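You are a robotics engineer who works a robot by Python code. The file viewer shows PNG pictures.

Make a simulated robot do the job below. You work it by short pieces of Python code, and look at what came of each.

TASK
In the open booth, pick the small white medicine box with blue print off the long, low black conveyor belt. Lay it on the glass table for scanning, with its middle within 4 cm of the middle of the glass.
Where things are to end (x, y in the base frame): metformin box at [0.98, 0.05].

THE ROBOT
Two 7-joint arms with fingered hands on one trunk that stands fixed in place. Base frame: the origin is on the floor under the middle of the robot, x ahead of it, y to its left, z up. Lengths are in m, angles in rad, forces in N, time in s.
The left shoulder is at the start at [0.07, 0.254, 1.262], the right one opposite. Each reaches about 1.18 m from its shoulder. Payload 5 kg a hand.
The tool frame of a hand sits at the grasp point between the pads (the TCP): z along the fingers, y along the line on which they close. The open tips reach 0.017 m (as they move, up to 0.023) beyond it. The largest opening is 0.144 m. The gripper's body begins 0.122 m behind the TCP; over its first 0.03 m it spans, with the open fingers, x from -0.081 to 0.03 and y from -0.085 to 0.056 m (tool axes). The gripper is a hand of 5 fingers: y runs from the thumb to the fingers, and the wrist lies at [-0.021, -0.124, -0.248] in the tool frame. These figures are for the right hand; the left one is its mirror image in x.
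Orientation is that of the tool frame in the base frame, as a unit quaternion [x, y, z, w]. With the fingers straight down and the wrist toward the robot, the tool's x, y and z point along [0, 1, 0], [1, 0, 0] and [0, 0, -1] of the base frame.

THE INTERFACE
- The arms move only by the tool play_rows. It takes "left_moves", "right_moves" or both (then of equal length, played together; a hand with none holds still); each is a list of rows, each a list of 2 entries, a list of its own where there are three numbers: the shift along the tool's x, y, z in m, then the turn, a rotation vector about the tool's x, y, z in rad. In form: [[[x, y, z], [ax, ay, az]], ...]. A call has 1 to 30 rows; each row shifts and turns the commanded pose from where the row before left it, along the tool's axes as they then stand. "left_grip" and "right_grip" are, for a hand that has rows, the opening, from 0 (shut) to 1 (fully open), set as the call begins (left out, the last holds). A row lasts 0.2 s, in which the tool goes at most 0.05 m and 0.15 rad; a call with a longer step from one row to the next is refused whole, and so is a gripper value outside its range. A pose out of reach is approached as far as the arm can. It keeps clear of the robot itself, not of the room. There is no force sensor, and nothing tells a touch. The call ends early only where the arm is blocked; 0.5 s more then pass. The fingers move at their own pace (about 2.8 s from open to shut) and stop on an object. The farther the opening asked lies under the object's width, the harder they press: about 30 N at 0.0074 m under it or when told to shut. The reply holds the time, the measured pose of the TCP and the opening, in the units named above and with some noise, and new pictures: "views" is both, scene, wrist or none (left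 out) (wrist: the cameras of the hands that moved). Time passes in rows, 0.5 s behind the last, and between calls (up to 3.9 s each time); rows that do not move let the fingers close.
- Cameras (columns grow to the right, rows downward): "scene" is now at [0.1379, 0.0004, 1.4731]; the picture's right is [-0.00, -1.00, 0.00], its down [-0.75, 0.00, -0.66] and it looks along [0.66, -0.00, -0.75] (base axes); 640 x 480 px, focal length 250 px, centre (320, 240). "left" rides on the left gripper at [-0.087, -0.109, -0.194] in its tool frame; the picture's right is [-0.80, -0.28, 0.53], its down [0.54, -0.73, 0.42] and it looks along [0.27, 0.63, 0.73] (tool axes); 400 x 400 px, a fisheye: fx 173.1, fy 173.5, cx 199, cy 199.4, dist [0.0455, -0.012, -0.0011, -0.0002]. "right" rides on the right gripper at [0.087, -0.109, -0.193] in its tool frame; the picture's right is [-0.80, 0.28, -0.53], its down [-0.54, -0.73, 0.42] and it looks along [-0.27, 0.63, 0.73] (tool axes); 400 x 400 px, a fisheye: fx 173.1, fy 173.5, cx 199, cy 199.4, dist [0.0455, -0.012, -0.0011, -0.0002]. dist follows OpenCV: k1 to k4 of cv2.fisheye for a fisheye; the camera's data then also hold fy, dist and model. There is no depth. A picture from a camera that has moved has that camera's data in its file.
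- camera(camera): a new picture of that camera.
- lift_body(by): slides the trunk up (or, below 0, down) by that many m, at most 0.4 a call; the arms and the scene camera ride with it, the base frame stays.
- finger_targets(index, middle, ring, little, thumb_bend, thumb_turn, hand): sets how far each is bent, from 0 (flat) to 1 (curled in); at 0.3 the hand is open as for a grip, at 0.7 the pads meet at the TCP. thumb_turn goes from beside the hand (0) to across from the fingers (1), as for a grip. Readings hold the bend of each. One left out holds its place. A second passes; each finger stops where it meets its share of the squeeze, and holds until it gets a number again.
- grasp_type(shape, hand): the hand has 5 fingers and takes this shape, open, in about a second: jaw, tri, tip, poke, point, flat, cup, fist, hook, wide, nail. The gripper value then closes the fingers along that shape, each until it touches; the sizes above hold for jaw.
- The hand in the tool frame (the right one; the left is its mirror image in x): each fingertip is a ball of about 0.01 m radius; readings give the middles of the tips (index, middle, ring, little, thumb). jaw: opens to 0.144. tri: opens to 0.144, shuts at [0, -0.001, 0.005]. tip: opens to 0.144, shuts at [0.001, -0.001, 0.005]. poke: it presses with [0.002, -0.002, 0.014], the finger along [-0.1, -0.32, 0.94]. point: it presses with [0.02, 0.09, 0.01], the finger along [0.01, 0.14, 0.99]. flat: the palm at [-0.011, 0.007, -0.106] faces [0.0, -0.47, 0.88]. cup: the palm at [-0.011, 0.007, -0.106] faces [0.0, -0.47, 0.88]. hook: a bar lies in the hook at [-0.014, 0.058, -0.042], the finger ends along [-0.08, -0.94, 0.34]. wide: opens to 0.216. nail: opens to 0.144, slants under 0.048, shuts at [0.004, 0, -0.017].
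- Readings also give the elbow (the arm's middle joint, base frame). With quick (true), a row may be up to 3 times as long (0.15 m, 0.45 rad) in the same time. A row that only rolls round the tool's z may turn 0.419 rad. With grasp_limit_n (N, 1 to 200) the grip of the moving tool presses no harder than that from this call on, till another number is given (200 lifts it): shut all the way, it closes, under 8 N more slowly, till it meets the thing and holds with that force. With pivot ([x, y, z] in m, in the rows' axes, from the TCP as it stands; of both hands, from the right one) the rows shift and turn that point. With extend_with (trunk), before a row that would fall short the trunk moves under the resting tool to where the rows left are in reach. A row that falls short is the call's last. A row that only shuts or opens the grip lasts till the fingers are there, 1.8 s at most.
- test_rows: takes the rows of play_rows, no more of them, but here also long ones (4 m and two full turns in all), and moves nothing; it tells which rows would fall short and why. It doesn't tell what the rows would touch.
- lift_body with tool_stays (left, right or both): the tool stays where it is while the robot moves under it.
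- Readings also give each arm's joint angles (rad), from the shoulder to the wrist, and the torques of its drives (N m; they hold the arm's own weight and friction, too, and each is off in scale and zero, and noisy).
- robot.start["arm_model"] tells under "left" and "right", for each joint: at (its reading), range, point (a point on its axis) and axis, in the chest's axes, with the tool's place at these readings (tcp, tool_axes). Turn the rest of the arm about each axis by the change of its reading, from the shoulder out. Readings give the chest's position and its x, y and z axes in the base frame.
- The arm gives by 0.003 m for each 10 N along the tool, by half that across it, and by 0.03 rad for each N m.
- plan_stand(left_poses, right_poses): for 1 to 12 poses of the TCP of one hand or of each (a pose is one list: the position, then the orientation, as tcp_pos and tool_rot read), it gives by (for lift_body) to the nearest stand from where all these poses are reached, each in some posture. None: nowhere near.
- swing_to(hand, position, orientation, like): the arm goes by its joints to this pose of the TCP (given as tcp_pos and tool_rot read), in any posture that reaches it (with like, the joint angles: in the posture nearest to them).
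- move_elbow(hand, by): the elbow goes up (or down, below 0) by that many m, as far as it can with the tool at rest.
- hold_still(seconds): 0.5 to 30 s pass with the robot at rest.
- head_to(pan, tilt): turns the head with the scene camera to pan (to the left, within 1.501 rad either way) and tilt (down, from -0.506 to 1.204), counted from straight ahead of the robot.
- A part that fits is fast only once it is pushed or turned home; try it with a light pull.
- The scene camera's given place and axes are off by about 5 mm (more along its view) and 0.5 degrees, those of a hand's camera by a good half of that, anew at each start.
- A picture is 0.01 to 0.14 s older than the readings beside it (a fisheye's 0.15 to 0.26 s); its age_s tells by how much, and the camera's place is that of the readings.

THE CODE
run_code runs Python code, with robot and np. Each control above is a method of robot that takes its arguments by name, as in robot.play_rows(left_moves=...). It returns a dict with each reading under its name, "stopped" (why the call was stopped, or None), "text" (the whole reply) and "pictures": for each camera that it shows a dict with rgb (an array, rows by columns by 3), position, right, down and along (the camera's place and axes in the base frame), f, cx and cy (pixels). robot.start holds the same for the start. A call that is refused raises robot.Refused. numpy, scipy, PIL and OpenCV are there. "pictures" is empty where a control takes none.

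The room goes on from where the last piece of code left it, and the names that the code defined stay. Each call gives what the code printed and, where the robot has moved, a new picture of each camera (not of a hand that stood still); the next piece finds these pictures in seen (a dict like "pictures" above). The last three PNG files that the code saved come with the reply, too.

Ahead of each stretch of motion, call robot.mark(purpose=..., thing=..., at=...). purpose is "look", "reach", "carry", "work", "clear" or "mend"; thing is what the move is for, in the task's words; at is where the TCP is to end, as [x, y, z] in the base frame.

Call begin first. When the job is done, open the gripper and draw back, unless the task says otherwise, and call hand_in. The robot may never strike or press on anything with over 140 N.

Request:
begin()

```text
The code runs in /workdir/runs/start0.
t: 0.0
left_tcp_pos: [0.5521, 0.2391, 1.0091]
left_tool_rot: [0.707, 0.707, 0.0, 0.0]
left_opening: 0.1438
left_shape: jaw
left_bend: [0.3, 0.3, 0.3, 0.3, 0.3, 0.97]
left_fingertips: [[-0.0083, 0.0809, 0.0048], [0.0162, 0.0823, 0.0061], [0.0392, 0.0828, 0.0], [0.0612, 0.0798, -0.0269], [-0.0002, -0.0834, 0.0035]]
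left_joint angles: [0.524, 0.672, -0.335, 2.498, 0.646, -2.014, 0.806]
left_joint torques: [25.83, 10.96, 11.9, 6.1, -1.74, 1.7, -0.1]
left_elbow: [0.285, 0.5349, 0.9569]
right_tcp_pos: [0.6556, -0.2315, 1.0073]
right_tool_rot: [0.707, 0.708, -0.001, 0.001]
right_opening: 0.1437
right_shape: jaw
right_bend: [0.3, 0.3, 0.3, 0.3, 0.3, 0.97]
right_fingertips: [[0.0087, 0.08, 0.0052], [-0.0155, 0.0819, 0.0061], [-0.0394, 0.0831, 0.0003], [-0.0608, 0.0803, -0.0258], [-0.0002, -0.0829, 0.0034]]
right_joint angles: [0.565, 0.414, -0.255, 2.244, 0.417, -2.012, 0.497]
right_joint torques: [32.34, 8.7, 9.44, 7.53, -0.57, 2.04, -0.38]
right_elbow: [0.3305, -0.4332, 0.9162]
trunk travel left (down, up): [-0.36, 0.58]
chest position: [0.0049, -0.0002, 1.2609]
chest axes: [[1.0, 0.0, -0.0046], [0.0, 1.0, -0.0003], [0.0046, 0.0003, 1.0]]
head pan, tilt: [0.0, 0.841]
at 0 s; pictures: scene, right, left
```

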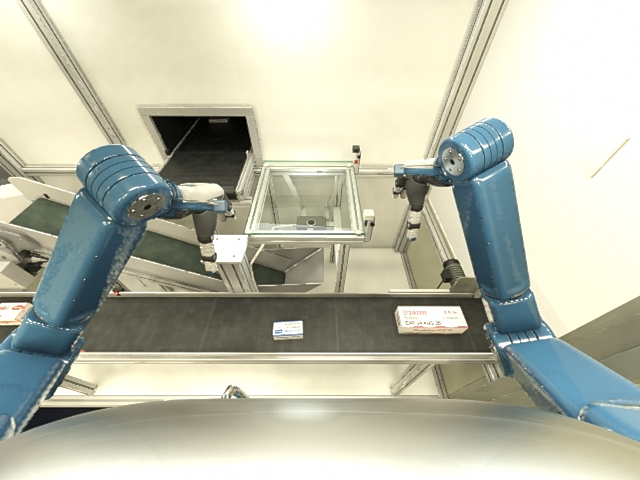

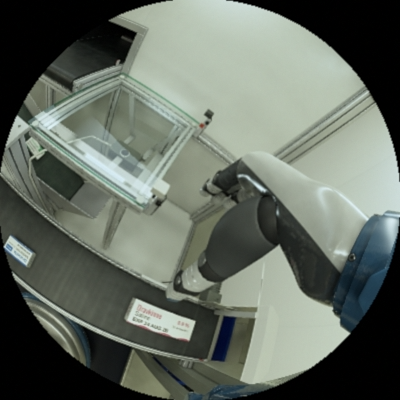

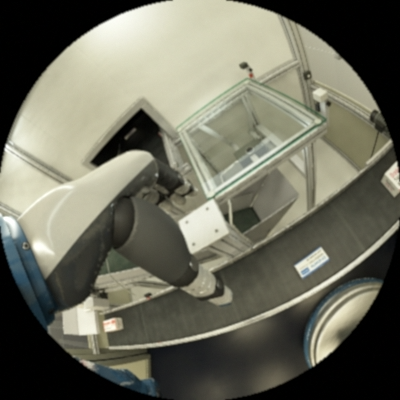

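```python
import numpy as np, cv2
from PIL import Image
S=robot.start
print(S.keys())
for k,v in S['pictures'].items():
    print(k,{a:b for a,b in v.items() if a!='rgb'})
print(S['arm_model'])
def crop(p,x0,y0,x1,y1,s,name):
    im=Image.fromarray(p['rgb'][y0:y1,x0:x1]).resize(((x1-x0)*s,(y1-y0)*s),Image.BICUBIC); im.save(name)
P=S['pictures']
crop(P['scene'],200,130,440,380,4,'a.png')
crop(P['scene'],260,305,320,355,14,'b.png')
crop(P['left'],160,50,400,320,4,'c.png')
```

```text
dict_keys(['stopped', 'text', 't', 'left_tcp_pos', 'left_tool_rot', 'left_opening', 'left_shape', 'left_bend', 'left_fingertips', 'left_joint angles', 'left_joint torques', 'left_elbow', 'right_tcp_pos', 'right_tool_rot', 'right_opening', 'right_shape', 'right_bend', 'right_fingertips', 'right_joint angles', 'right_joint torques', 'right_elbow', 'trunk travel left (down, up)', 'chest position', 'chest axes', 'head pan, tilt', 'pictures', 'arm_model'])
scene {'position': array([1.3790e-01, 4.0000e-04, 1.4731e+00]), 'right': array([-7.e-04, -1.e+00,  3.e-04]), 'down': array([-7.483e-01,  3.000e-04, -6.634e-01]), 'along': array([ 6.634e-01, -7.000e-04, -7.483e-01]), 'f': 250.3, 'cx': 320.0, 'cy': 240.0, 'age_s': 0.04}
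right {'position': array([ 0.5449, -0.1444,  1.2002]), 'right': array([ 0.2843, -0.7975,  0.5322]), 'down': array([-0.7264, -0.5414, -0.4232]), 'along': array([ 0.6256, -0.2663, -0.7333]), 'f': 173.1, 'cx': 199.0, 'cy': 199.4, 'fy': 173.5, 'dist': array([ 0.0455, -0.012 , -0.0011, -0.0002]), 'model': 'fisheye', 'age_s': 0.22}
left {'position': array([0.442 , 0.1512, 1.2006]), 'right': array([-0.2842, -0.796 , -0.5344]), 'down': array([-0.7267,  0.5425, -0.4215]), 'along': array([ 0.6254,  0.2685, -0.7327]), 'f': 173.1, 'cx': 199.0, 'cy': 199.4, 'fy': 173.5, 'dist': array([ 0.0455, -0.012 , -0.0011, -0.0002]), 'model': 'fisheye', 'age_s': 0.225}
{'left': {'at': [0.5243, 0.67282, -0.33441, 2.49826, 0.6449, -2.01376, 0.80704], 'range': [[-1.15192, 2.96706], [-0.40143, 2.56563], [-2.56563, 2.56563], [0.03491, 2.51327], [-2.86234, 2.86234], [-2.00713, 2.00713], [-3.00197, 3.00197]], 'point': [[0.0641, 0.1713, 0.0008], [0.0641, 0.2533, 0.0008], [0.1196, 0.3408, -0.0939], [0.2812, 0.536, -0.3045], [0.3478, 0.4517, -0.2108], [0.417, 0.2599, 0.0007], [0.4504, 0.2599, -0.0429]], 'axis': [[0.0, -1.0, -0.0003], [0.8633, -0.0002, 0.5047], [-0.3947, -0.6234, 0.675], [0.0137, -0.7385, -0.6741], [-0.2352, 0.6529, -0.72], [-0.5733, -0.6914, -0.4396], [-0.6083, -0.0003, 0.7937]], 'slides': [False, False, False, False, False, False, False], 'tcp': [0.5433, 0.2387, -0.2465], 'tool_axes': [[0.0, 1.0, 0.0004], [1.0, -0.0001, 0.0082], [0.0082, 0.0004, -1.0]]}, 'right': {'at': [0.56601, 0.41312, -0.25552, 2.24519, 0.41713, -2.01289, 0.49742], 'range': [[-1.15192, 2.96706], [-0.40143, 2.56563], [-2.56563, 2.56563], [0.03491, 2.51327], [-2.86234, 2.86234], [-2.00713, 2.00713], [-3.00197, 3.00197]], 'point': [[0.0641, -0.1721, 0.0007], [0.0641, -0.2541, 0.0007], [0.1336, -0.3105, -0.1076], [0.3262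, -0.4338, -0.3448], [0.41, -0.3801, -0.2426], [0.5187, -0.2535, -0.0008], [0.5522, -0.2534, -0.0445]], 'axis': [[0.0, -1.0, -0.0003], [-0.8416, 0.0002, -0.5401], [0.4947, -0.4012, -0.7709], [0.0028, -0.8863, 0.4631], [0.37, 0.4312, 0.8229], [0.379, -0.8788, 0.2901], [0.6084, 0.0004, -0.7937]], 'slides': [False, False, False, False, False, False, False], 'tcp': [0.645, -0.2321, -0.248], 'tool_axes': [[-0.0003, 1.0, 0.0002], [1.0, 0.0003, 0.0082], [0.0082, 0.0002, -1.0]]}}
at 0 s; pictures: a.png, b.png, c.png
```

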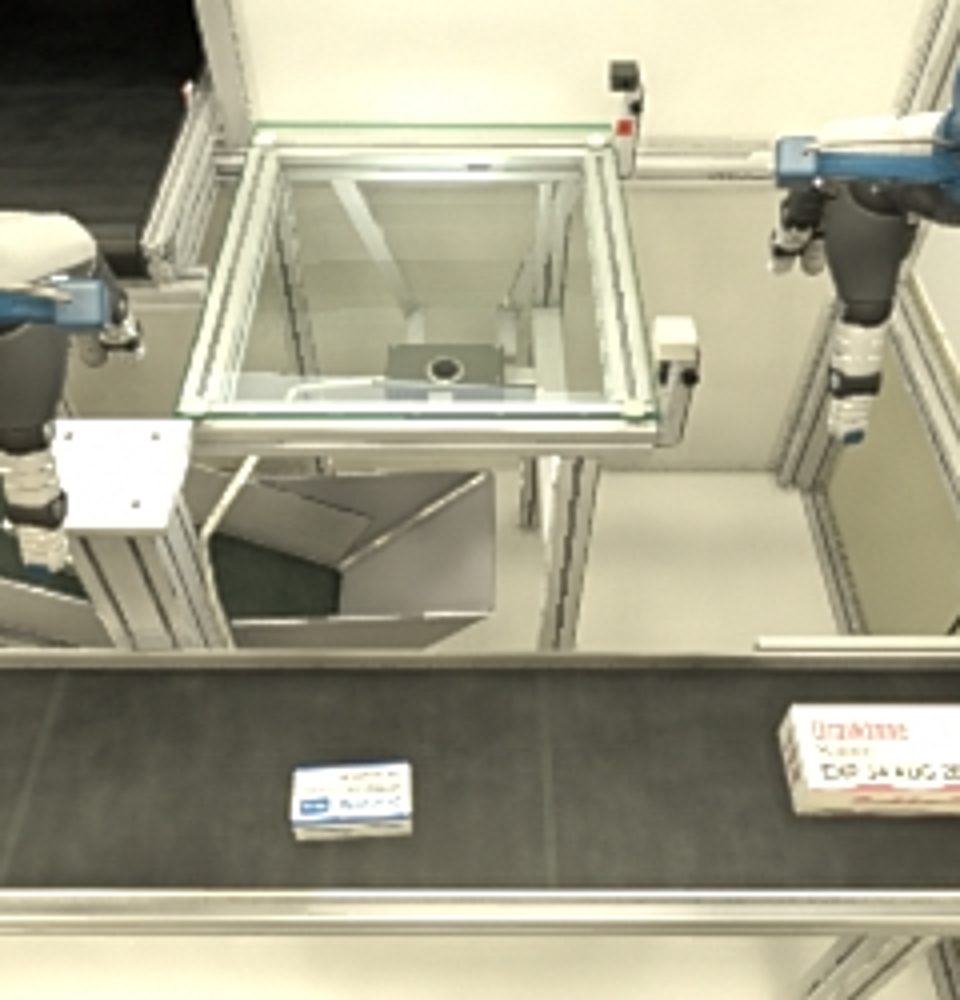

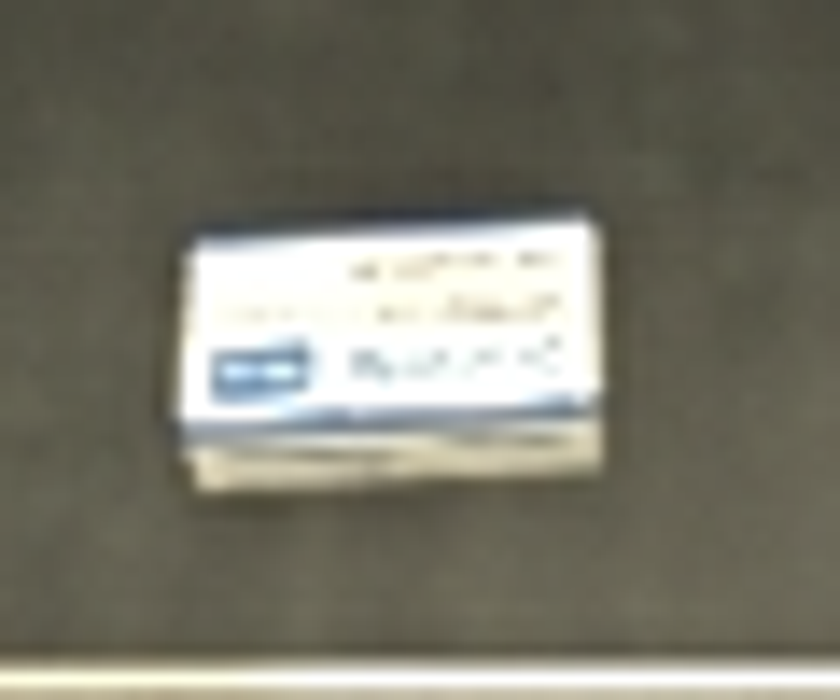

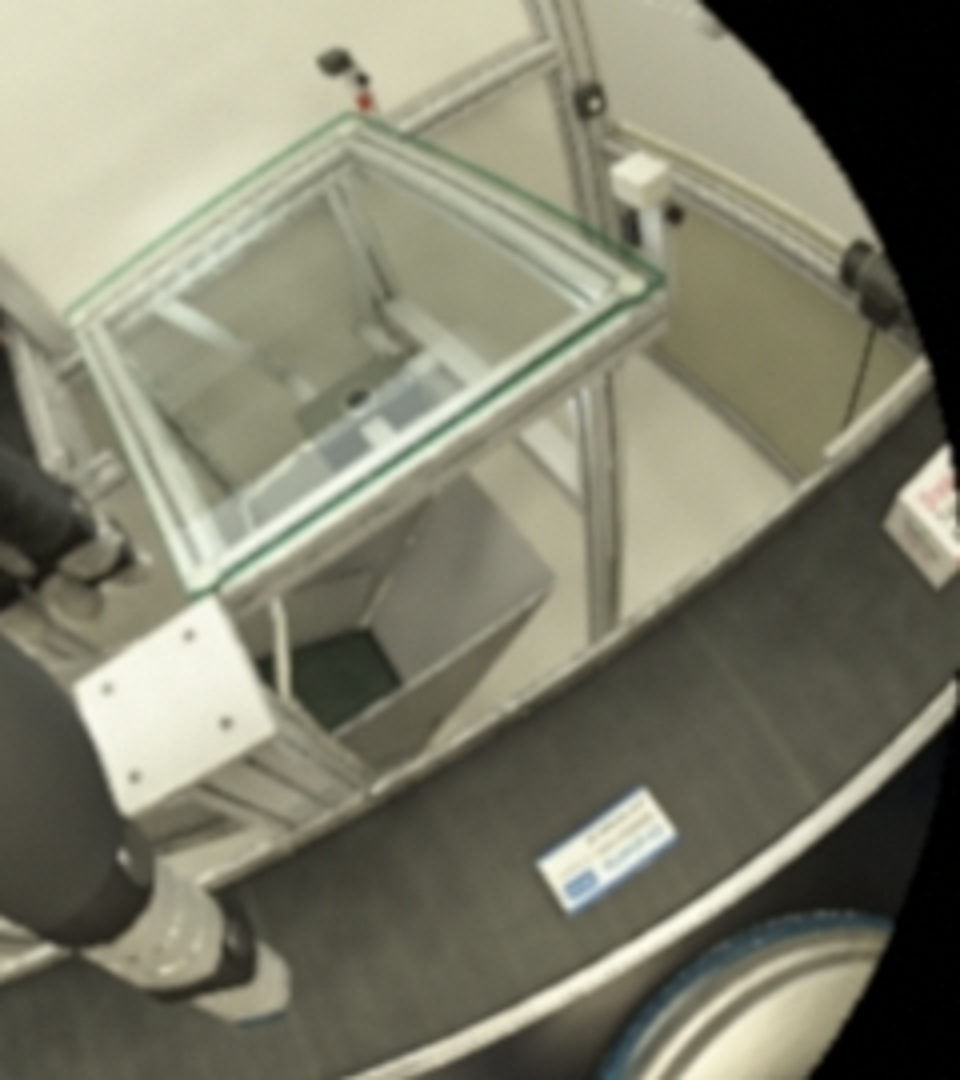

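```python
def ray(p,u,v):
    if p.get('model')=='fisheye':
        K=np.array([[p['f'],0,p['cx']],[0,p['fy'],p['cy']],[0,0,1]])
        xd=(u-p['cx'])/p['f']; yd=(v-p['cy'])/p['fy']; td=np.hypot(xd,yd); k=p['dist']; th=td
        for _ in range(30):
            th-= (th*(1+k[0]*th**2+k[1]*th**4+k[2]*th**6+k[3]*th**8)-td)/(1+3*k[0]*th**2+5*k[1]*th**4+7*k[2]*th**6+9*k[3]*th**8)
        d=np.array([np.sin(th)*xd/td,np.sin(th)*yd/td,np.cos(th)])
    else:
        d=np.array([(u-p['cx'])/p['f'],(v-p['cy'])/p['f'],1])
    d=d[0]*np.array(p['right'])+d[1]*np.array(p['down'])+d[2]*np.array(p['along'])
    return np.array(p['position']),d/np.linalg.norm(d)
def proj(p,X):
    d=np.array(X)-p['position']; x,y,z=d@p['right'],d@p['down'],d@p['along']
    if p.get('model')=='fisheye':
        r=np.hypot(x,y); th=np.arctan2(r,z); k=p['dist']; td=th*(1+k[0]*th**2+k[1]*th**4+k[2]*th**6+k[3]*th**8)
        return np.array([p['cx']+p['f']*td*x/r,p['cy']+p['fy']*td*y/r])
    return np.array([p['cx']+p['f']*x/z,p['cy']+p['f']*y/z])
def tri(obs):
    A=np.zeros((3,3));b=np.zeros(3)
    for p,u,v in obs:
        o,d=ray(p,u,v);M=np.eye(3)-np.outer(d,d);A+=M;b+=M@o
    X=np.linalg.solve(A,b)
    return X.round(4),[ (proj(p,X)-[u,v]).round(1) for p,u,v in obs]
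def onz(p,u,v,z):
    o,d=ray(p,u,v);return o+d*(z-o[2])/d[2]
r=robot.camera(camera='scene'); print(r['t'])
crop(r['pictures']['scene'],260,305,320,355,14,'a.png')
crop(P['right'],0,220,60,280,14,'b.png')
crop(P['right'],0,50,240,290,4,'c.png')
```

```text
Traceback (most recent call last):
  File "code2", line 27, in <module>
    r=robot.camera(camera='scene'); print(r['t'])
                                          ~^^^^^
KeyError: 't'
at 0 s; pictures: none, as the robot has not moved
```

```python
print(r['text'])
crop(r['pictures']['scene'],260,305,320,355,14,'a.png')
crop(P['right'],0,220,60,280,14,'b.png')
crop(P['right'],0,50,240,290,4,'c.png')
```

```text
taken
at 0 s; pictures: a.png, b.png, c.png
```

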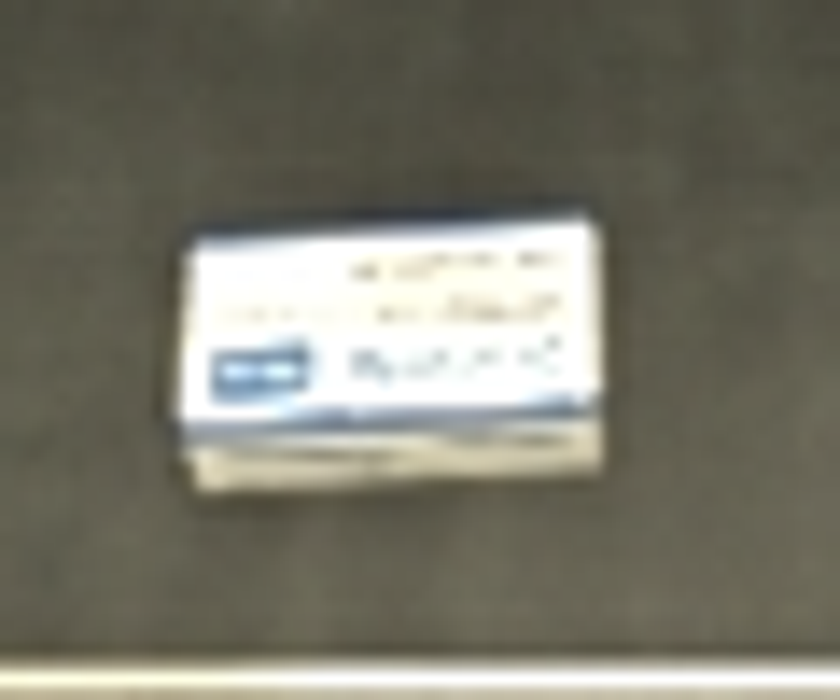

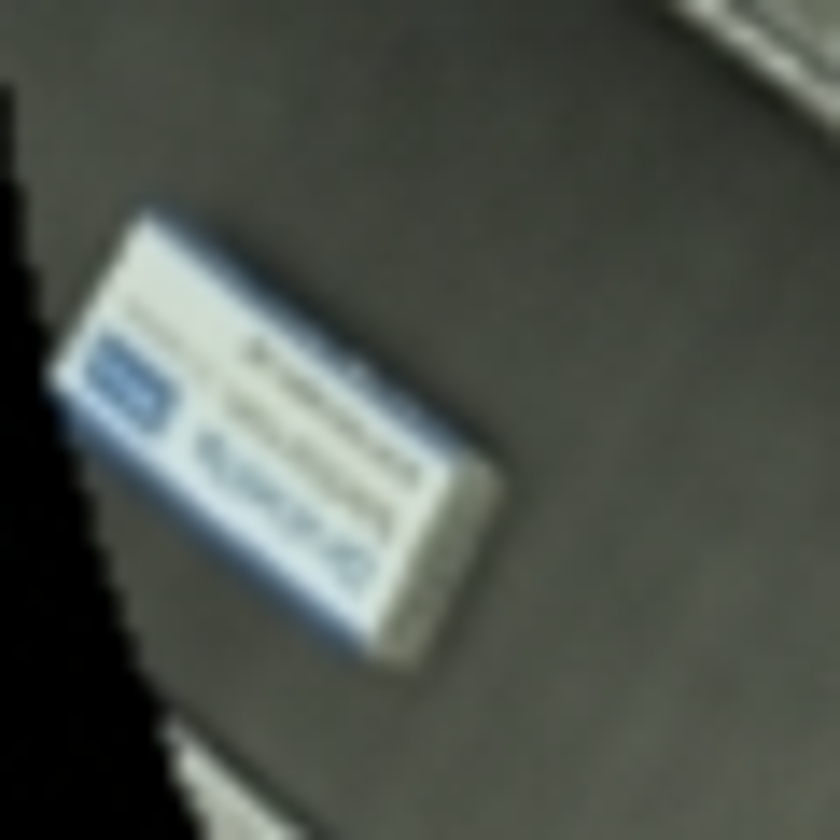

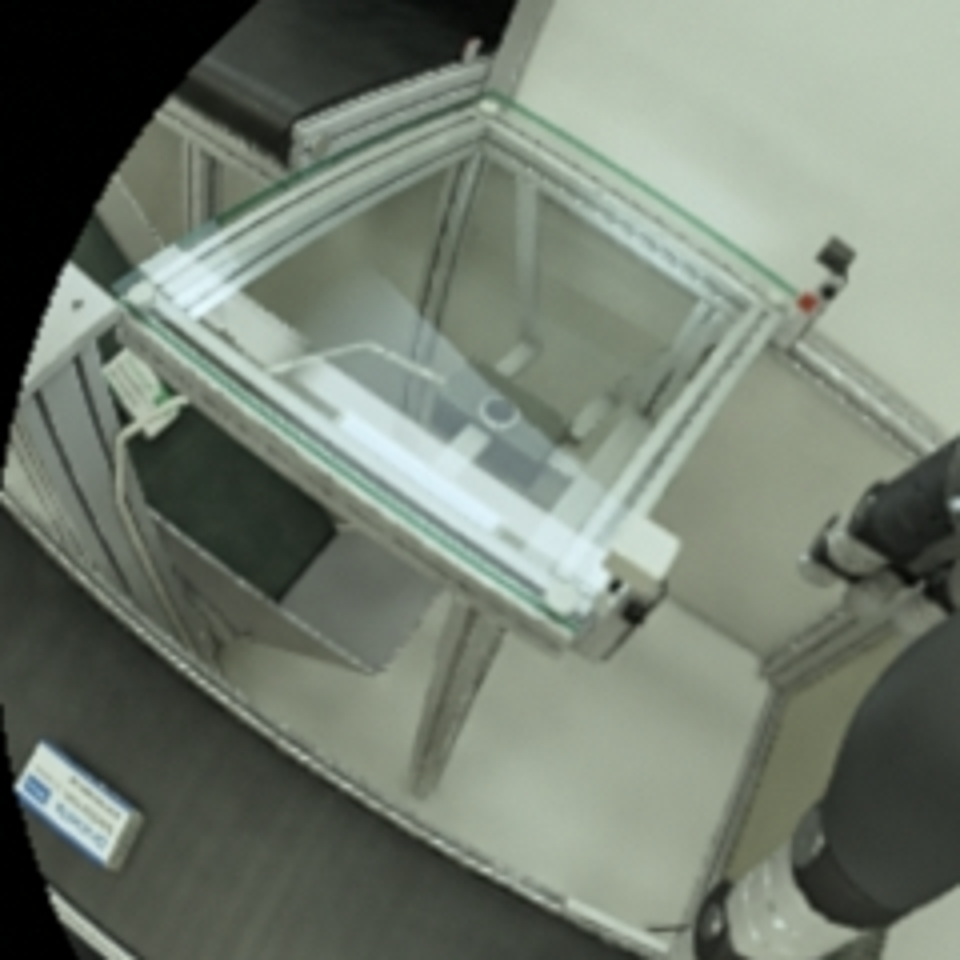

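```python
sc,L,R=P['scene'],P['left'],P['right']
def c(p,x0,y0,s): return lambda X,Y:(p,x0+X/s-.5,y0+Y/s-.5)
sb=c(sc,260,305,14); rb=c(R,0,220,14); lc=c(L,160,50,4); rc=c(R,0,50,4); sa=c(sc,200,130,4)
print('box FL',tri([sb(190,228),rb(152,200),lc(535,862)]))
print('box FR',tri([sb(595,203),rb(465,443),lc(645,785)]))
print('box NR',tri([sb(603,415),rb(365,660),lc(680,838)]))
print('box NL',tri([sb(180,445),rb(42,395),lc(572,916)]))
print('box NR bottom',tri([sb(603,472),rb(405,675)]))
print('glass FL',tri([sa(254,124),rc(490,90),lc(68,316)]))
print('glass FR',tri([sa(615,126),rc(800,297),lc(353,114)]))
print('glass NR',tri([sa(660,418),rc(577,630),lc(665,280)]))
print('glass NL',tri([sa(176,415),rc(115,295),lc(195,597)]))
print('red',tri([sa(624,127),rc(807,301),lc(365,101)]))
print('white top',tri([sa(676,330),rc(645,545),lc(640,172)]))
print('plate FR',tri([sa(191,422),lc(215,597)]))
print('plate NR',tri([sa(166,528),lc(277,730)]))
print('plate NL',tri([sa(52,528),lc(130,817)]))
crop(L,280,230,345,295,14,'a.png')
crop(sc,0,250,640,420,2,'b.png')
```

```text
box FL (array([0.5033, 0.158 , 0.6418]), [array([ 1.1, -0.2]), array([-0.5,  1.1]), array([-1.6, -0.1])])
box FR (array([0.5083, 0.059 , 0.6484]), [array([ 0.9, -0.7]), array([-0.5,  2. ]), array([-1.9, -0.1])])
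box NR (array([0.4586, 0.0558, 0.643 ]), [array([ 0.7, -0.9]), array([-0.1,  1.6]), array([-1.4,  0.4])])
box NL (array([0.4521, 0.1539, 0.6419]), [array([ 1.2, -0.9]), array([-0.2,  1.6]), array([-1.9,  0.6])])
box NR bottom (array([0.4589, 0.0617, 0.6001]), [array([-0.4, -0.3]), array([0.3, 0.5])])
glass FL (array([1.2178, 0.2686, 0.8261]), [array([0.9, 0.5]), array([-0.2,  0.2]), array([-1. , -0.1])])
glass FR (array([ 1.2128, -0.1586,  0.8269]), [array([-0.2,  0.4]), array([0.1, 0.3]), array([-0.4, -0.4])])
glass NR (array([ 0.744 , -0.1574,  0.8242]), [array([-0.2, -0.5]), array([-0.1,  1.4]), array([-0.5, -0.1])])
glass NL (array([0.7523, 0.2691, 0.816 ]), [array([1.5, 0.1]), array([-0.2, -0.2]), array([-1.2,  0.8])])
red (array([ 1.1764, -0.1648,  0.8489]), [array([0.1, 0.1]), array([-0.1,  0.1]), array([-0.2, -0.1])])
white top (array([ 0.7632, -0.1613,  0.9087]), [array([-0.3,  0. ]), array([0. , 1.1]), array([-0.5, -0.5])])
plate FR (array([0.7044, 0.2403, 0.8617]), [array([ 0.5, -0.5]), array([-0.1,  0.9])])
plate NR (array([0.6204, 0.2502, 0.8267]), [array([ 1. , -0.4]), array([-0.8,  1.1])])
plate NL (array([0.6083, 0.3426, 0.8459]), [array([-2.3, -0.9]), array([ 2.9, -0.5])])
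at 0 s; pictures: a.png, b.png
```

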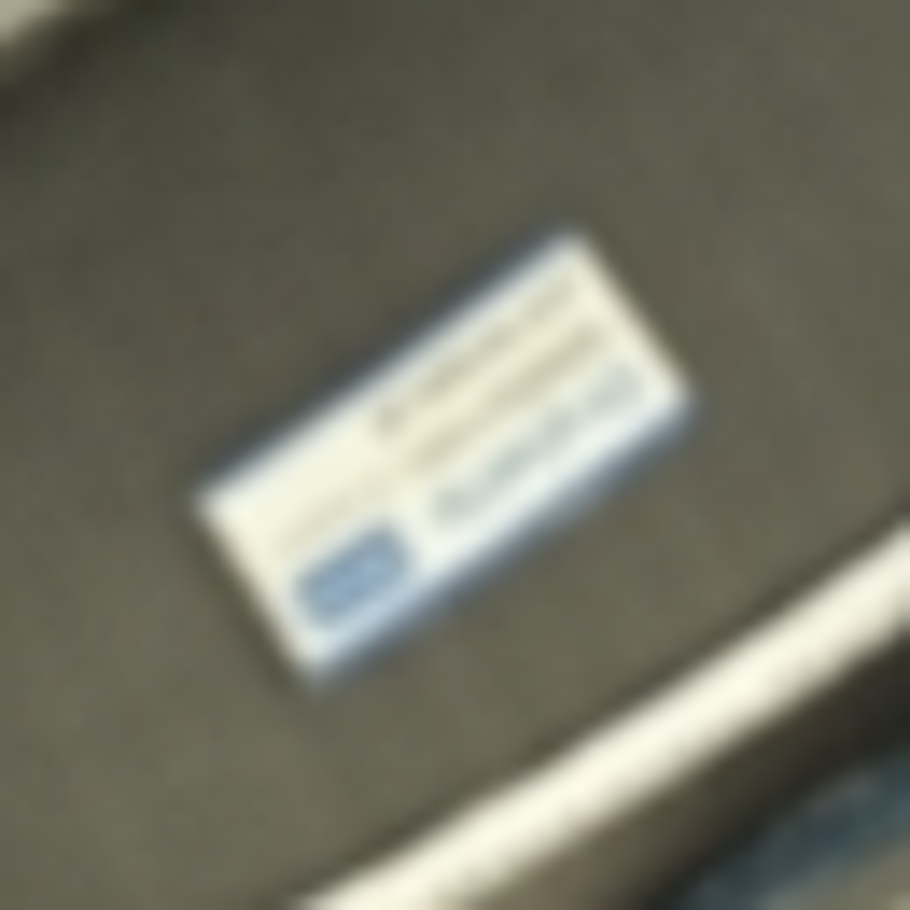

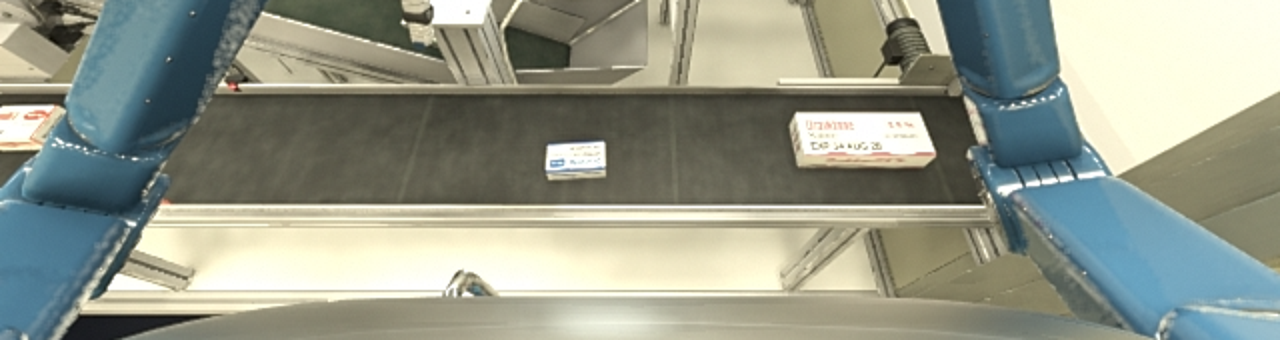

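```python
from scipy.spatial.transform import Rotation as Ro, Slerp
R0=Ro.from_matrix(np.array([[0,1,0],[1,0,0],[0,0,-1]]).T)
def Rz(d): return Ro.from_euler('z',d,degrees=True)
def bez(pts,n=400):
    pts=np.array(pts,float);t=np.linspace(0,1,n)[:,None,None];Q=np.repeat(pts[None],n,0)
    while Q.shape[1]>1: Q=Q[:,:-1]*(1-t)+Q[:,1:]*t
    return Q[:,0]
def mkrows(curve,Ra,Rb,n,ease=True):
    s=np.r_[0,np.cumsum(np.linalg.norm(np.diff(curve,axis=0),axis=1))];s/=s[-1]
    if ease:
        k=np.arange(n)+.5; w=np.minimum(1,np.minimum(k,n-k)/2.5+.1); f=np.r_[0,np.cumsum(w)]/w.sum()
    else: f=np.linspace(0,1,n+1)
    f=np.clip(f,0,1)
    pos=np.stack([np.interp(f,s,curve[:,i]) for i in range(3)],1)
    rot=Slerp([0,1],Ro.concatenate([Ra,Rb]))(f)
    rows=[[rot[i].inv().apply(pos[i+1]-pos[i]).tolist(),(rot[i].inv()*rot[i+1]).as_rotvec().tolist()] for i in range(n)]
    return rows,pos
Rg=Rz(3.3)*R0
print(robot.plan_stand(left_poses=[[0.48,0.105,0.637]+Rg.as_quat().tolist(),[0.98,0.05,0.85]+R0.as_quat().tolist(),[0.6,0.08,0.95]+R0.as_quat().tolist()])['text'])
p0=np.array(S['left_tcp_pos']);Ra=Ro.from_quat(S['left_tool_rot'])
rows,pos=mkrows(bez([p0,[0.485,0.115,0.95],[0.48,0.105,0.86],[0.48,0.105,0.72]]),Ra,Rg,12)
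print(pos.round(3)); print(max(np.linalg.norm(r[0]) for r in rows))
print(robot.test_rows(left_moves=rows+[[[0,0,0.085],[0,0,0]]])['text'])
```

```text
by: -0.1
[[0.552 0.239 1.009]
 [0.547 0.231 1.005]
 [0.537 0.211 0.994]
 [0.523 0.184 0.975]
 [0.51  0.16  0.953]
 [0.499 0.14  0.926]
 [0.491 0.125 0.895]
 [0.486 0.115 0.861]
 [0.482 0.11  0.826]
 [0.481 0.107 0.791]
 [0.48  0.105 0.755]
 [0.48  0.105 0.731]
 [0.48  0.105 0.72 ]]
0.03545612365761989
left hand would fall short: row 2, 3, 4, 5, 6, 7 (row 2: joint 4, 6 at its end (1 is at the shoulder); short by 0.01 m and 0.0 rad; another posture of the arm reaches the last pose; with extend_with the robot looks for a place from which the rows are in reach)
left fingertips at the last pose, as now bent (base frame): [[0.561, 0.101, 0.631], [0.56, 0.126, 0.63], [0.56, 0.149, 0.636], [0.556, 0.17, 0.663], [0.397, 0.1, 0.633]]
at 0 s; pictures: scene
```

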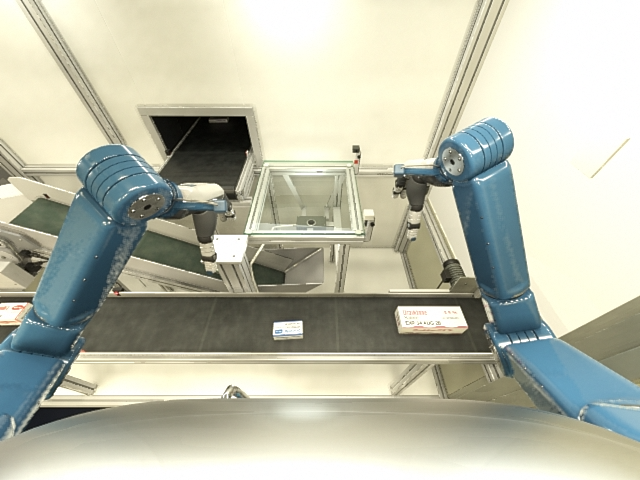

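```python
for ps in ([0.48,0.105,0.637]+Rg.as_quat().tolist(),[0.98,0.05,0.85]+R0.as_quat().tolist(),[0.6,0.08,0.95]+R0.as_quat().tolist(),[0.98,0.05,0.92]+R0.as_quat().tolist(),[0.52,0.1,0.90]+R0.as_quat().tolist()):
    print(ps[:3],robot.plan_stand(left_poses=[ps])['text'])
AM=S['arm_model']
def fk(q,hand='left',chest=None,axes=None):
    m=AM[hand];Rm=np.eye(3);t=np.zeros(3);pts=[]
    for i in range(7):
        p=np.array(m['point'][i]);a=np.array(m['axis'][i]);a=a/np.linalg.norm(a)
        pts.append(Rm@p+t)
        Ri=Ro.from_rotvec(a*(q[i]-m['at'][i])).as_matrix()
        t=t+Rm@(p-Ri@p);Rm=Rm@Ri
    C=np.array(S['chest axes']).T; c0=np.array(S['chest position'] if chest is None else chest)
    return C@(Rm@m['tcp']+t)+c0, Ro.from_matrix(C@Rm@np.array(m['tool_axes']).T), [C@p+c0 for p in pts]
from scipy.optimize import least_squares
def ik(p,Rt,q0,hand='left',dz=0):
    rg=np.array(AM[hand]['range']);ch=np.array(S['chest position'])+[0,0,dz]
    def f(q):
        a,b,_=fk(q,hand,ch);return np.r_[a-p,0.3*(b*Rt.inv()).as_rotvec(),0.002*(q-q0)]
    s=least_squares(f,np.clip(q0,rg[:,0]+1e-4,rg[:,1]-1e-4),bounds=(rg[:,0],rg[:,1]))
    return s.x,np.linalg.norm(s.fun[:6]),fk(s.x,hand,ch)[2]
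q=np.array(S['left_joint angles']);print(fk(q)[0],fk(q)[1].as_quat())
for p in list(pos)+[[0.48,0.105,0.637]]:
    q,e,pts=ik(np.array(p),Rg,q);print(np.round(p,3),q.round(2),round(e,4),pts[3].round(3))
for p in [[0.48,0.105,0.7],[0.5,0.1,0.8],[0.55,0.09,0.9],[0.65,0.08,0.93],[0.8,0.06,0.93],[0.95,0.05,0.9],[0.98,0.05,0.85]]:
    q,e,pts=ik(np.array(p),R0,q);print(np.round(p,3),q.round(2),round(e,4),pts[3].round(3))
```

```text
[0.48, 0.105, 0.637] by: 0.0
[0.98, 0.05, 0.85] by: -0.1
[0.6, 0.08, 0.95] by: 0.0
[0.98, 0.05, 0.92] by: 0.0
[0.52, 0.1, 0.9] by: 0.0
[0.54669892 0.237901   1.01134663] [7.07883875e-01 7.06328219e-01 6.98562471e-04 6.14660497e-04]
[0.552 0.239 1.009] [ 0.56  0.71 -0.4   2.49  0.64 -2.01  0.9 ] 0.0 [0.29  0.548 0.971]
[0.547 0.231 1.005] [ 0.57  0.71 -0.43  2.5   0.63 -2.01  0.93] 0.0 [0.292 0.548 0.972]
[0.537 0.211 0.994] [ 0.59  0.71 -0.52  2.51  0.61 -2.01  0.99] 0.0019 [0.299 0.546 0.975]
[0.523 0.184 0.975] [ 0.63  0.7  -0.65  2.51  0.58 -2.01  1.07] 0.0094 [0.311 0.538 0.978]
[0.51  0.16  0.953] [ 0.64  0.68 -0.76  2.51  0.51 -2.    1.14] 0.013 [0.317 0.528 0.973]
[0.499 0.14  0.926] [ 0.64  0.67 -0.88  2.51  0.44 -1.98  1.2 ] 0.0121 [0.316 0.524 0.968]
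[0.491 0.125 0.895] [ 0.61  0.68 -0.97  2.51  0.35 -1.93  1.24] 0.0065 [0.306 0.524 0.96 ]
[0.486 0.115 0.861] [ 0.56  0.68 -1.03  2.5   0.25 -1.88  1.26] 0.0 [0.288 0.525 0.948]
[0.482 0.11  0.826] [ 0.52  0.69 -1.08  2.46  0.18 -1.82  1.28] 0.0 [0.273 0.527 0.939]
[0.481 0.107 0.791] [ 0.48  0.7  -1.12  2.42  0.12 -1.75  1.29] 0.0 [0.258 0.529 0.932]
[0.48  0.105 0.755] [ 0.45  0.7  -1.15  2.36  0.06 -1.67  1.31] 0.0 [0.245 0.531 0.927]
[0.48  0.105 0.731] [ 0.42  0.71 -1.17  2.32  0.03 -1.62  1.32] 0.0 [0.236 0.532 0.923]
[0.48  0.105 0.72 ] [ 0.41  0.71 -1.18  2.31  0.02 -1.6   1.32] 0.0 [0.233 0.532 0.922]
[0.48  0.105 0.637] [ 0.35  0.7  -1.23  2.15 -0.08 -1.44  1.37] 0.0 [0.212 0.528 0.908]
[0.48  0.105 0.7  ] [ 0.41  0.73 -1.21  2.27  0.01 -1.52  1.3 ] 0.0 [0.229 0.54  0.926]
[0.5 0.1 0.8] [ 0.53  0.7  -1.12  2.39  0.18 -1.71  1.25] 0.0 [0.275 0.529 0.943]
[0.55 0.09 0.9 ] [ 0.71  0.61 -0.99  2.38  0.4  -1.86  1.18] 0.0 [0.344 0.498 0.971]
[0.65 0.08 0.93] [ 0.83  0.54 -0.93  2.16  0.48 -1.79  1.08] 0.0 [0.39  0.471 0.997]
[0.8  0.06 0.93] [ 0.96  0.41 -0.93  1.74  0.5  -1.6   0.92] 0.0 [0.443 0.414 1.027]
[0.95 0.05 0.9 ] [ 1.09  0.23 -0.94  1.18  0.51 -1.32  0.73] 0.0 [0.489 0.332 1.067]
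[0.98 0.05 0.85] [ 1.09  0.17 -0.96  1.    0.5  -1.18  0.69] 0.0 [0.492 0.304 1.064]
at 0 s; pictures: scene
```

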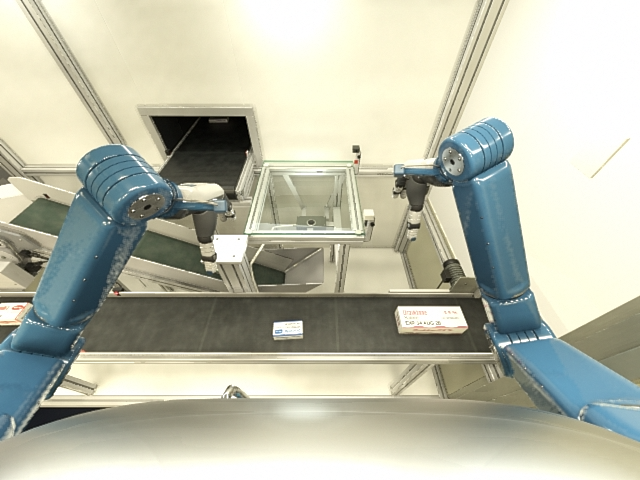

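```python
rows,pos=mkrows(bez([p0,[0.57,0.11,0.99],[0.485,0.105,0.86],[0.48,0.105,0.72]]),Ra,Rg,12)
print(pos.round(3)); print(max(np.linalg.norm(r[0]) for r in rows))
print(robot.test_rows(left_moves=rows+[[[0,0,0.085],[0,0,0]]])['text'])
r2,pos2=mkrows(bez([[0.48,0.105,0.635],[0.48,0.105,0.95],[0.6,0.08,0.97],[0.98,0.05,0.98],[0.98,0.05,0.845]]),Rg,R0,16,ease=False)
print(pos2.round(3))
print(robot.test_rows(left_moves=rows+[[[0,0,0.085],[0,0,0]]]+r2)['text'])
```

```text
[[0.552 0.239 1.009]
 [0.553 0.228 1.007]
 [0.555 0.204 1.   ]
 [0.551 0.172 0.983]
 [0.543 0.148 0.958]
 [0.531 0.131 0.928]
 [0.519 0.119 0.896]
 [0.508 0.112 0.862]
 [0.497 0.108 0.827]
 [0.489 0.106 0.792]
 [0.483 0.105 0.756]
 [0.481 0.105 0.731]
 [0.48  0.105 0.72 ]]
0.03633488850048222
every row is in reach
left fingertips at the last pose, as now bent (base frame): [[0.561, 0.101, 0.632], [0.56, 0.126, 0.631], [0.56, 0.149, 0.637], [0.556, 0.17, 0.664], [0.397, 0.1, 0.634]]
[[0.48  0.105 0.635]
 [0.481 0.105 0.682]
 [0.485 0.104 0.729]
 [0.494 0.103 0.775]
 [0.509 0.1   0.819]
 [0.533 0.097 0.859]
 [0.566 0.092 0.892]
 [0.606 0.087 0.916]
 [0.65  0.082 0.932]
 [0.696 0.077 0.941]
 [0.742 0.072 0.945]
 [0.789 0.067 0.945]
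 [0.835 0.063 0.94 ]
 [0.881 0.059 0.931]
 [0.925 0.055 0.914]
 [0.963 0.051 0.887]
 [0.98  0.05  0.845]]
every row is in reach
left fingertips at the last pose, as now bent (base frame): [[1.06, 0.04, 0.841], [1.061, 0.065, 0.84], [1.062, 0.088, 0.846], [1.059, 0.11, 0.873], [0.896, 0.05, 0.843]]
at 0 s; pictures: scene
```

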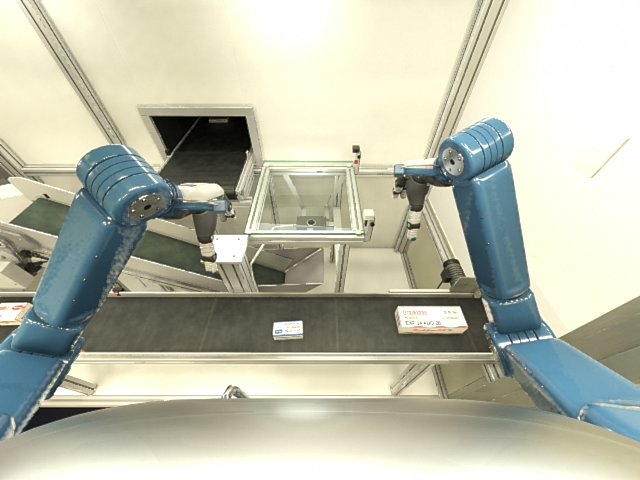

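```python
robot.mark(purpose='reach',thing='small white medicine box with blue print',at=[0.48,0.105,0.637])
r1=robot.play_rows(left_moves=rows,left_grip=0.62,views='both')
print(r1['text'])
L1=r1['pictures']['left'];sc1=r1['pictures']['scene']
crop(L1,100,130,360,390,4,'a.png')
crop(sc1,200,260,360,380,6,'b.png')
```

```text
t: 3.5
left_tcp_pos: [0.4805, 0.1051, 0.7223]
left_tool_rot: [0.687, 0.727, 0.001, -0.001]
left_opening: 0.0892
left_shape: jaw
left_bend: [0.45, 0.45, 0.45, 0.45, 0.45, 0.99]
left_fingertips: [[-0.0087, 0.0545, 0.0064], [0.0143, 0.0556, 0.0055], [0.039, 0.056, 0.0005], [0.0598, 0.0574, -0.0171], [-0.0003, -0.056, 0.0041]]
left_joint angles: [0.307, 0.668, -1.073, 2.32, -0.03, -1.613, 1.229]
left_joint torques: [19.95, 6.25, 10.9, 15.7, -2.28, 0.74, -0.16]
left_elbow: [0.2001, 0.5195, 0.8995]
right_tcp_pos: [0.6544, -0.2318, 1.0066]
right_tool_rot: [0.707, 0.708, -0.001, 0.001]
right_opening: 0.1437
right_shape: jaw
right_bend: [0.3, 0.3, 0.3, 0.3, 0.3, 0.97]
right_fingertips: [[0.0087, 0.08, 0.0052], [-0.0155, 0.0819, 0.0061], [-0.0394, 0.0831, 0.0003], [-0.0608, 0.0803, -0.0258], [-0.0002, -0.0829, 0.0034]]
right_joint angles: [0.567, 0.414, -0.255, 2.243, 0.417, -2.014, 0.497]
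right_joint torques: [32.17, 9.24, 9.43, 7.4, -0.57, 2.04, -0.38]
right_elbow: [0.3298, -0.4322, 0.9145]
left joints allow a turn about the tool's z of: [5.236, -1.047]
trunk travel left (down, up): [-0.36, 0.58]
chest position: [0.0045, -0.0002, 1.2617]
chest axes: [[1.0, 0.0, -0.0042], [0.0, 1.0, 0.0001], [0.0042, -0.0001, 1.0]]
head pan, tilt: [0.0, 0.841]
at 4 s; pictures: scene, left, a.png, b.png
```

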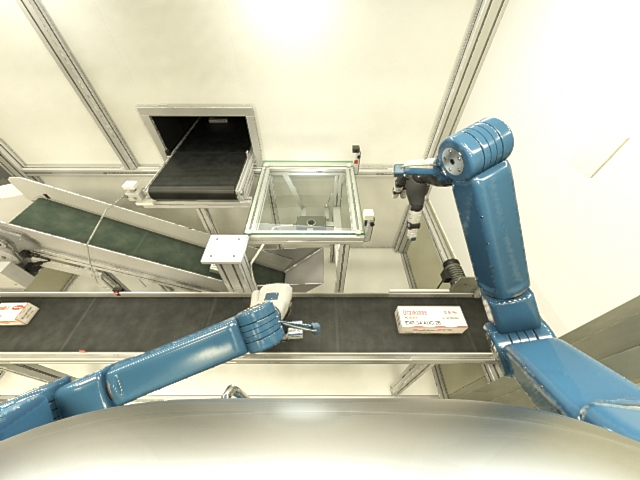

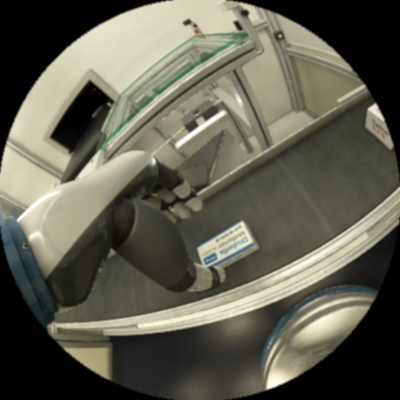

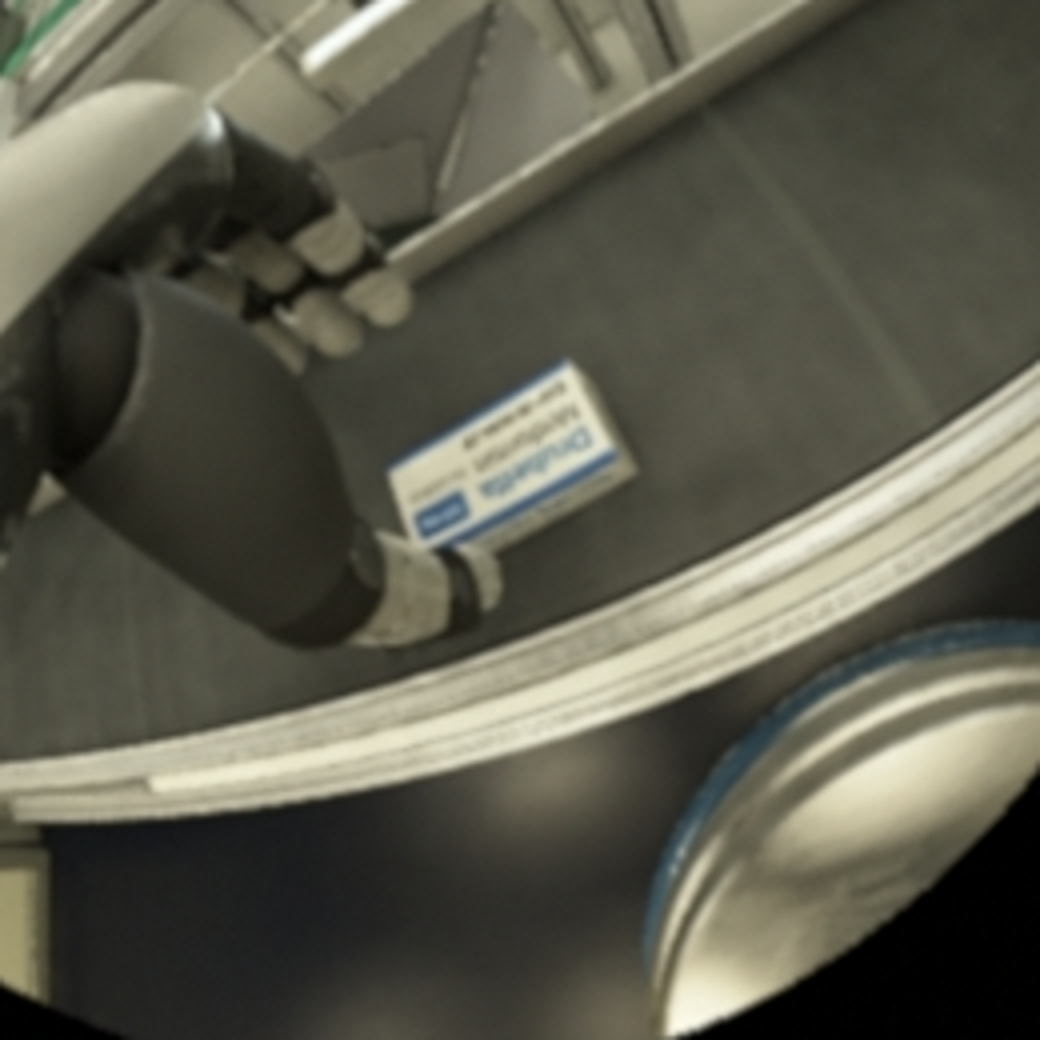

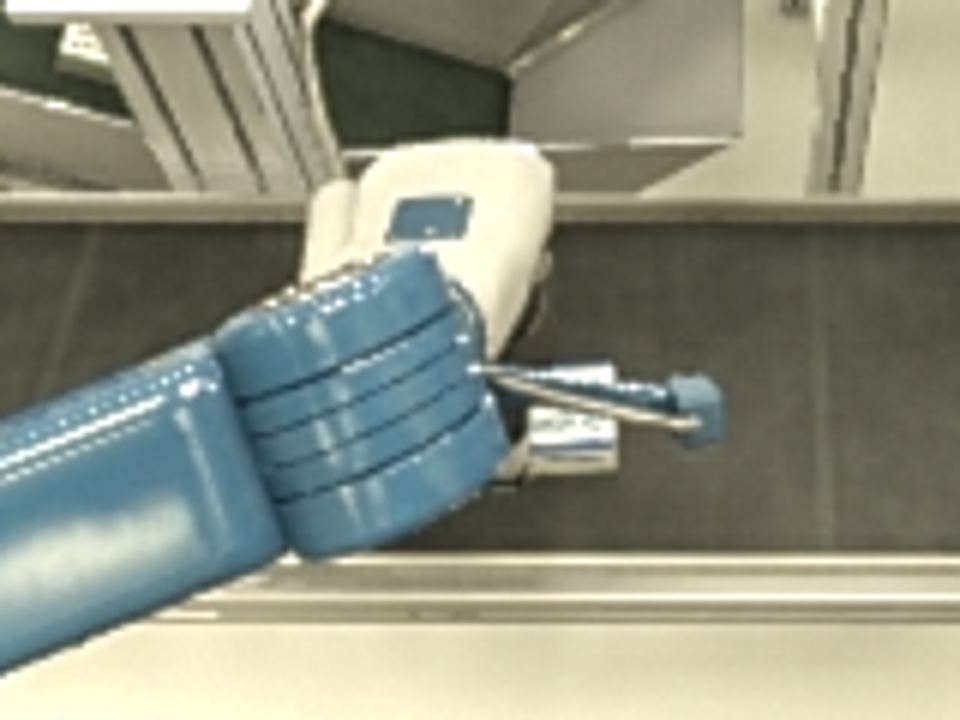

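```python
L1=seen['left']
crop(L1,190,212,268,280,13,'a.png')
l1=c(L1,100,130,4); lb=c(L,280,230,14)
print('FL',tri([l1(387,470),lb(188,492)]),tri([l1(387,470),lb(188,492),sb(190,228),rb(152,200)]))
print('FR',tri([l1(568,358),lb(567,220)]),tri([l1(568,358),lb(567,220),sb(595,203),rb(465,443)]))
print('NR',tri([l1(617,458),lb(705,420)]),tri([l1(617,458),lb(705,420),sb(603,415),rb(365,660)]))
print('NRb',tri([l1(638,472),sb(603,472),rb(405,675)]))
for z in (0.635,0.64,0.645,0.65):
    a,b,d=[onz(*l1(*x),z) for x in [(387,470),(568,358),(617,458)]]
    print(z,a.round(4),b.round(4),d.round(4),((a+d)/2).round(4),np.linalg.norm(a-b),np.linalg.norm(b-d))
    o,dr=ray(*l1(638,472)); t=(d[:2]-o[:2])@dr[:2]/(dr[:2]@dr[:2]); print('  bottom',o+t*dr)
Rt=Ro.from_quat(r1['left_tool_rot'])
for ft in r1['left_fingertips']: print((proj(L1,Rt.apply(ft)+r1['left_tcp_pos'])+.5-[100,130])*4)
```

```text
FL (array([0.5009, 0.1541, 0.6518]), [array([ 0., -0.]), array([-0.,  0.])]) (array([0.5039, 0.158 , 0.643 ]), [array([0.5, 0.4]), array([-1.5,  0.1]), array([ 1.1, -0.6]), array([-0.6,  0.8])])
FR (array([0.5066, 0.0564, 0.6546]), [array([-0.,  0.]), array([-0., -0.])]) (array([0.5097, 0.059 , 0.6472]), [array([-0.5,  0.7]), array([-1.4,  0.1]), array([ 0.9, -0.9]), array([-0.2,  1.7])])
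NR (array([0.4554, 0.054 , 0.6609]), [array([-0.1,  0.5]), array([ 0. , -0.3])]) (array([0.4585, 0.0556, 0.6457]), [array([0.8, 1.3]), array([-1.6, -0.2]), array([ 0.7, -1.2]), array([-0.4,  1.5])])
NRb (array([0.4602, 0.0593, 0.6047]), [array([-0.6,  2.3]), array([ 0.2, -1.1]), array([0.5, 0.5])])
0.635 [0.5089 0.1632 0.635 ] [0.5166 0.0598 0.635 ] [0.4644 0.0578 0.635 ] [0.4867 0.1105 0.635 ] 0.10374387522672075 0.0522639444857701
  bottom [0.46474407 0.05716024 0.60071846]
0.64 [0.5065 0.1605 0.64  ] [0.5141 0.0589 0.64  ] [0.4628 0.057  0.64  ] [0.4846 0.1088 0.64  ] 0.10188199663327638 0.051325969889830195
  bottom [0.46312986 0.05633719 0.60633371]
0.645 [0.5041 0.1578 0.645 ] [0.5115 0.0581 0.645 ] [0.4612 0.0561 0.645 ] [0.4826 0.107  0.645 ] 0.10002011803983198 0.05038799529389041
  bottom [0.46151564 0.05551414 0.61194895]
0.65 [0.5017 0.1551 0.65  ] [0.509  0.0572 0.65  ] [0.4596 0.0553 0.65  ] [0.4806 0.1052 0.65  ] 0.09815823944638763 0.049450020697950514
  bottom [0.45990143 0.0546911  0.6175642 ]
[388.89860978 297.2041555 ]
[341.2924749  325.16116322]
[287.18694355 351.41981745]
[220.50043008 359.21295667]
[462.87481665 575.18507008]
at 4 s; pictures: a.png
```

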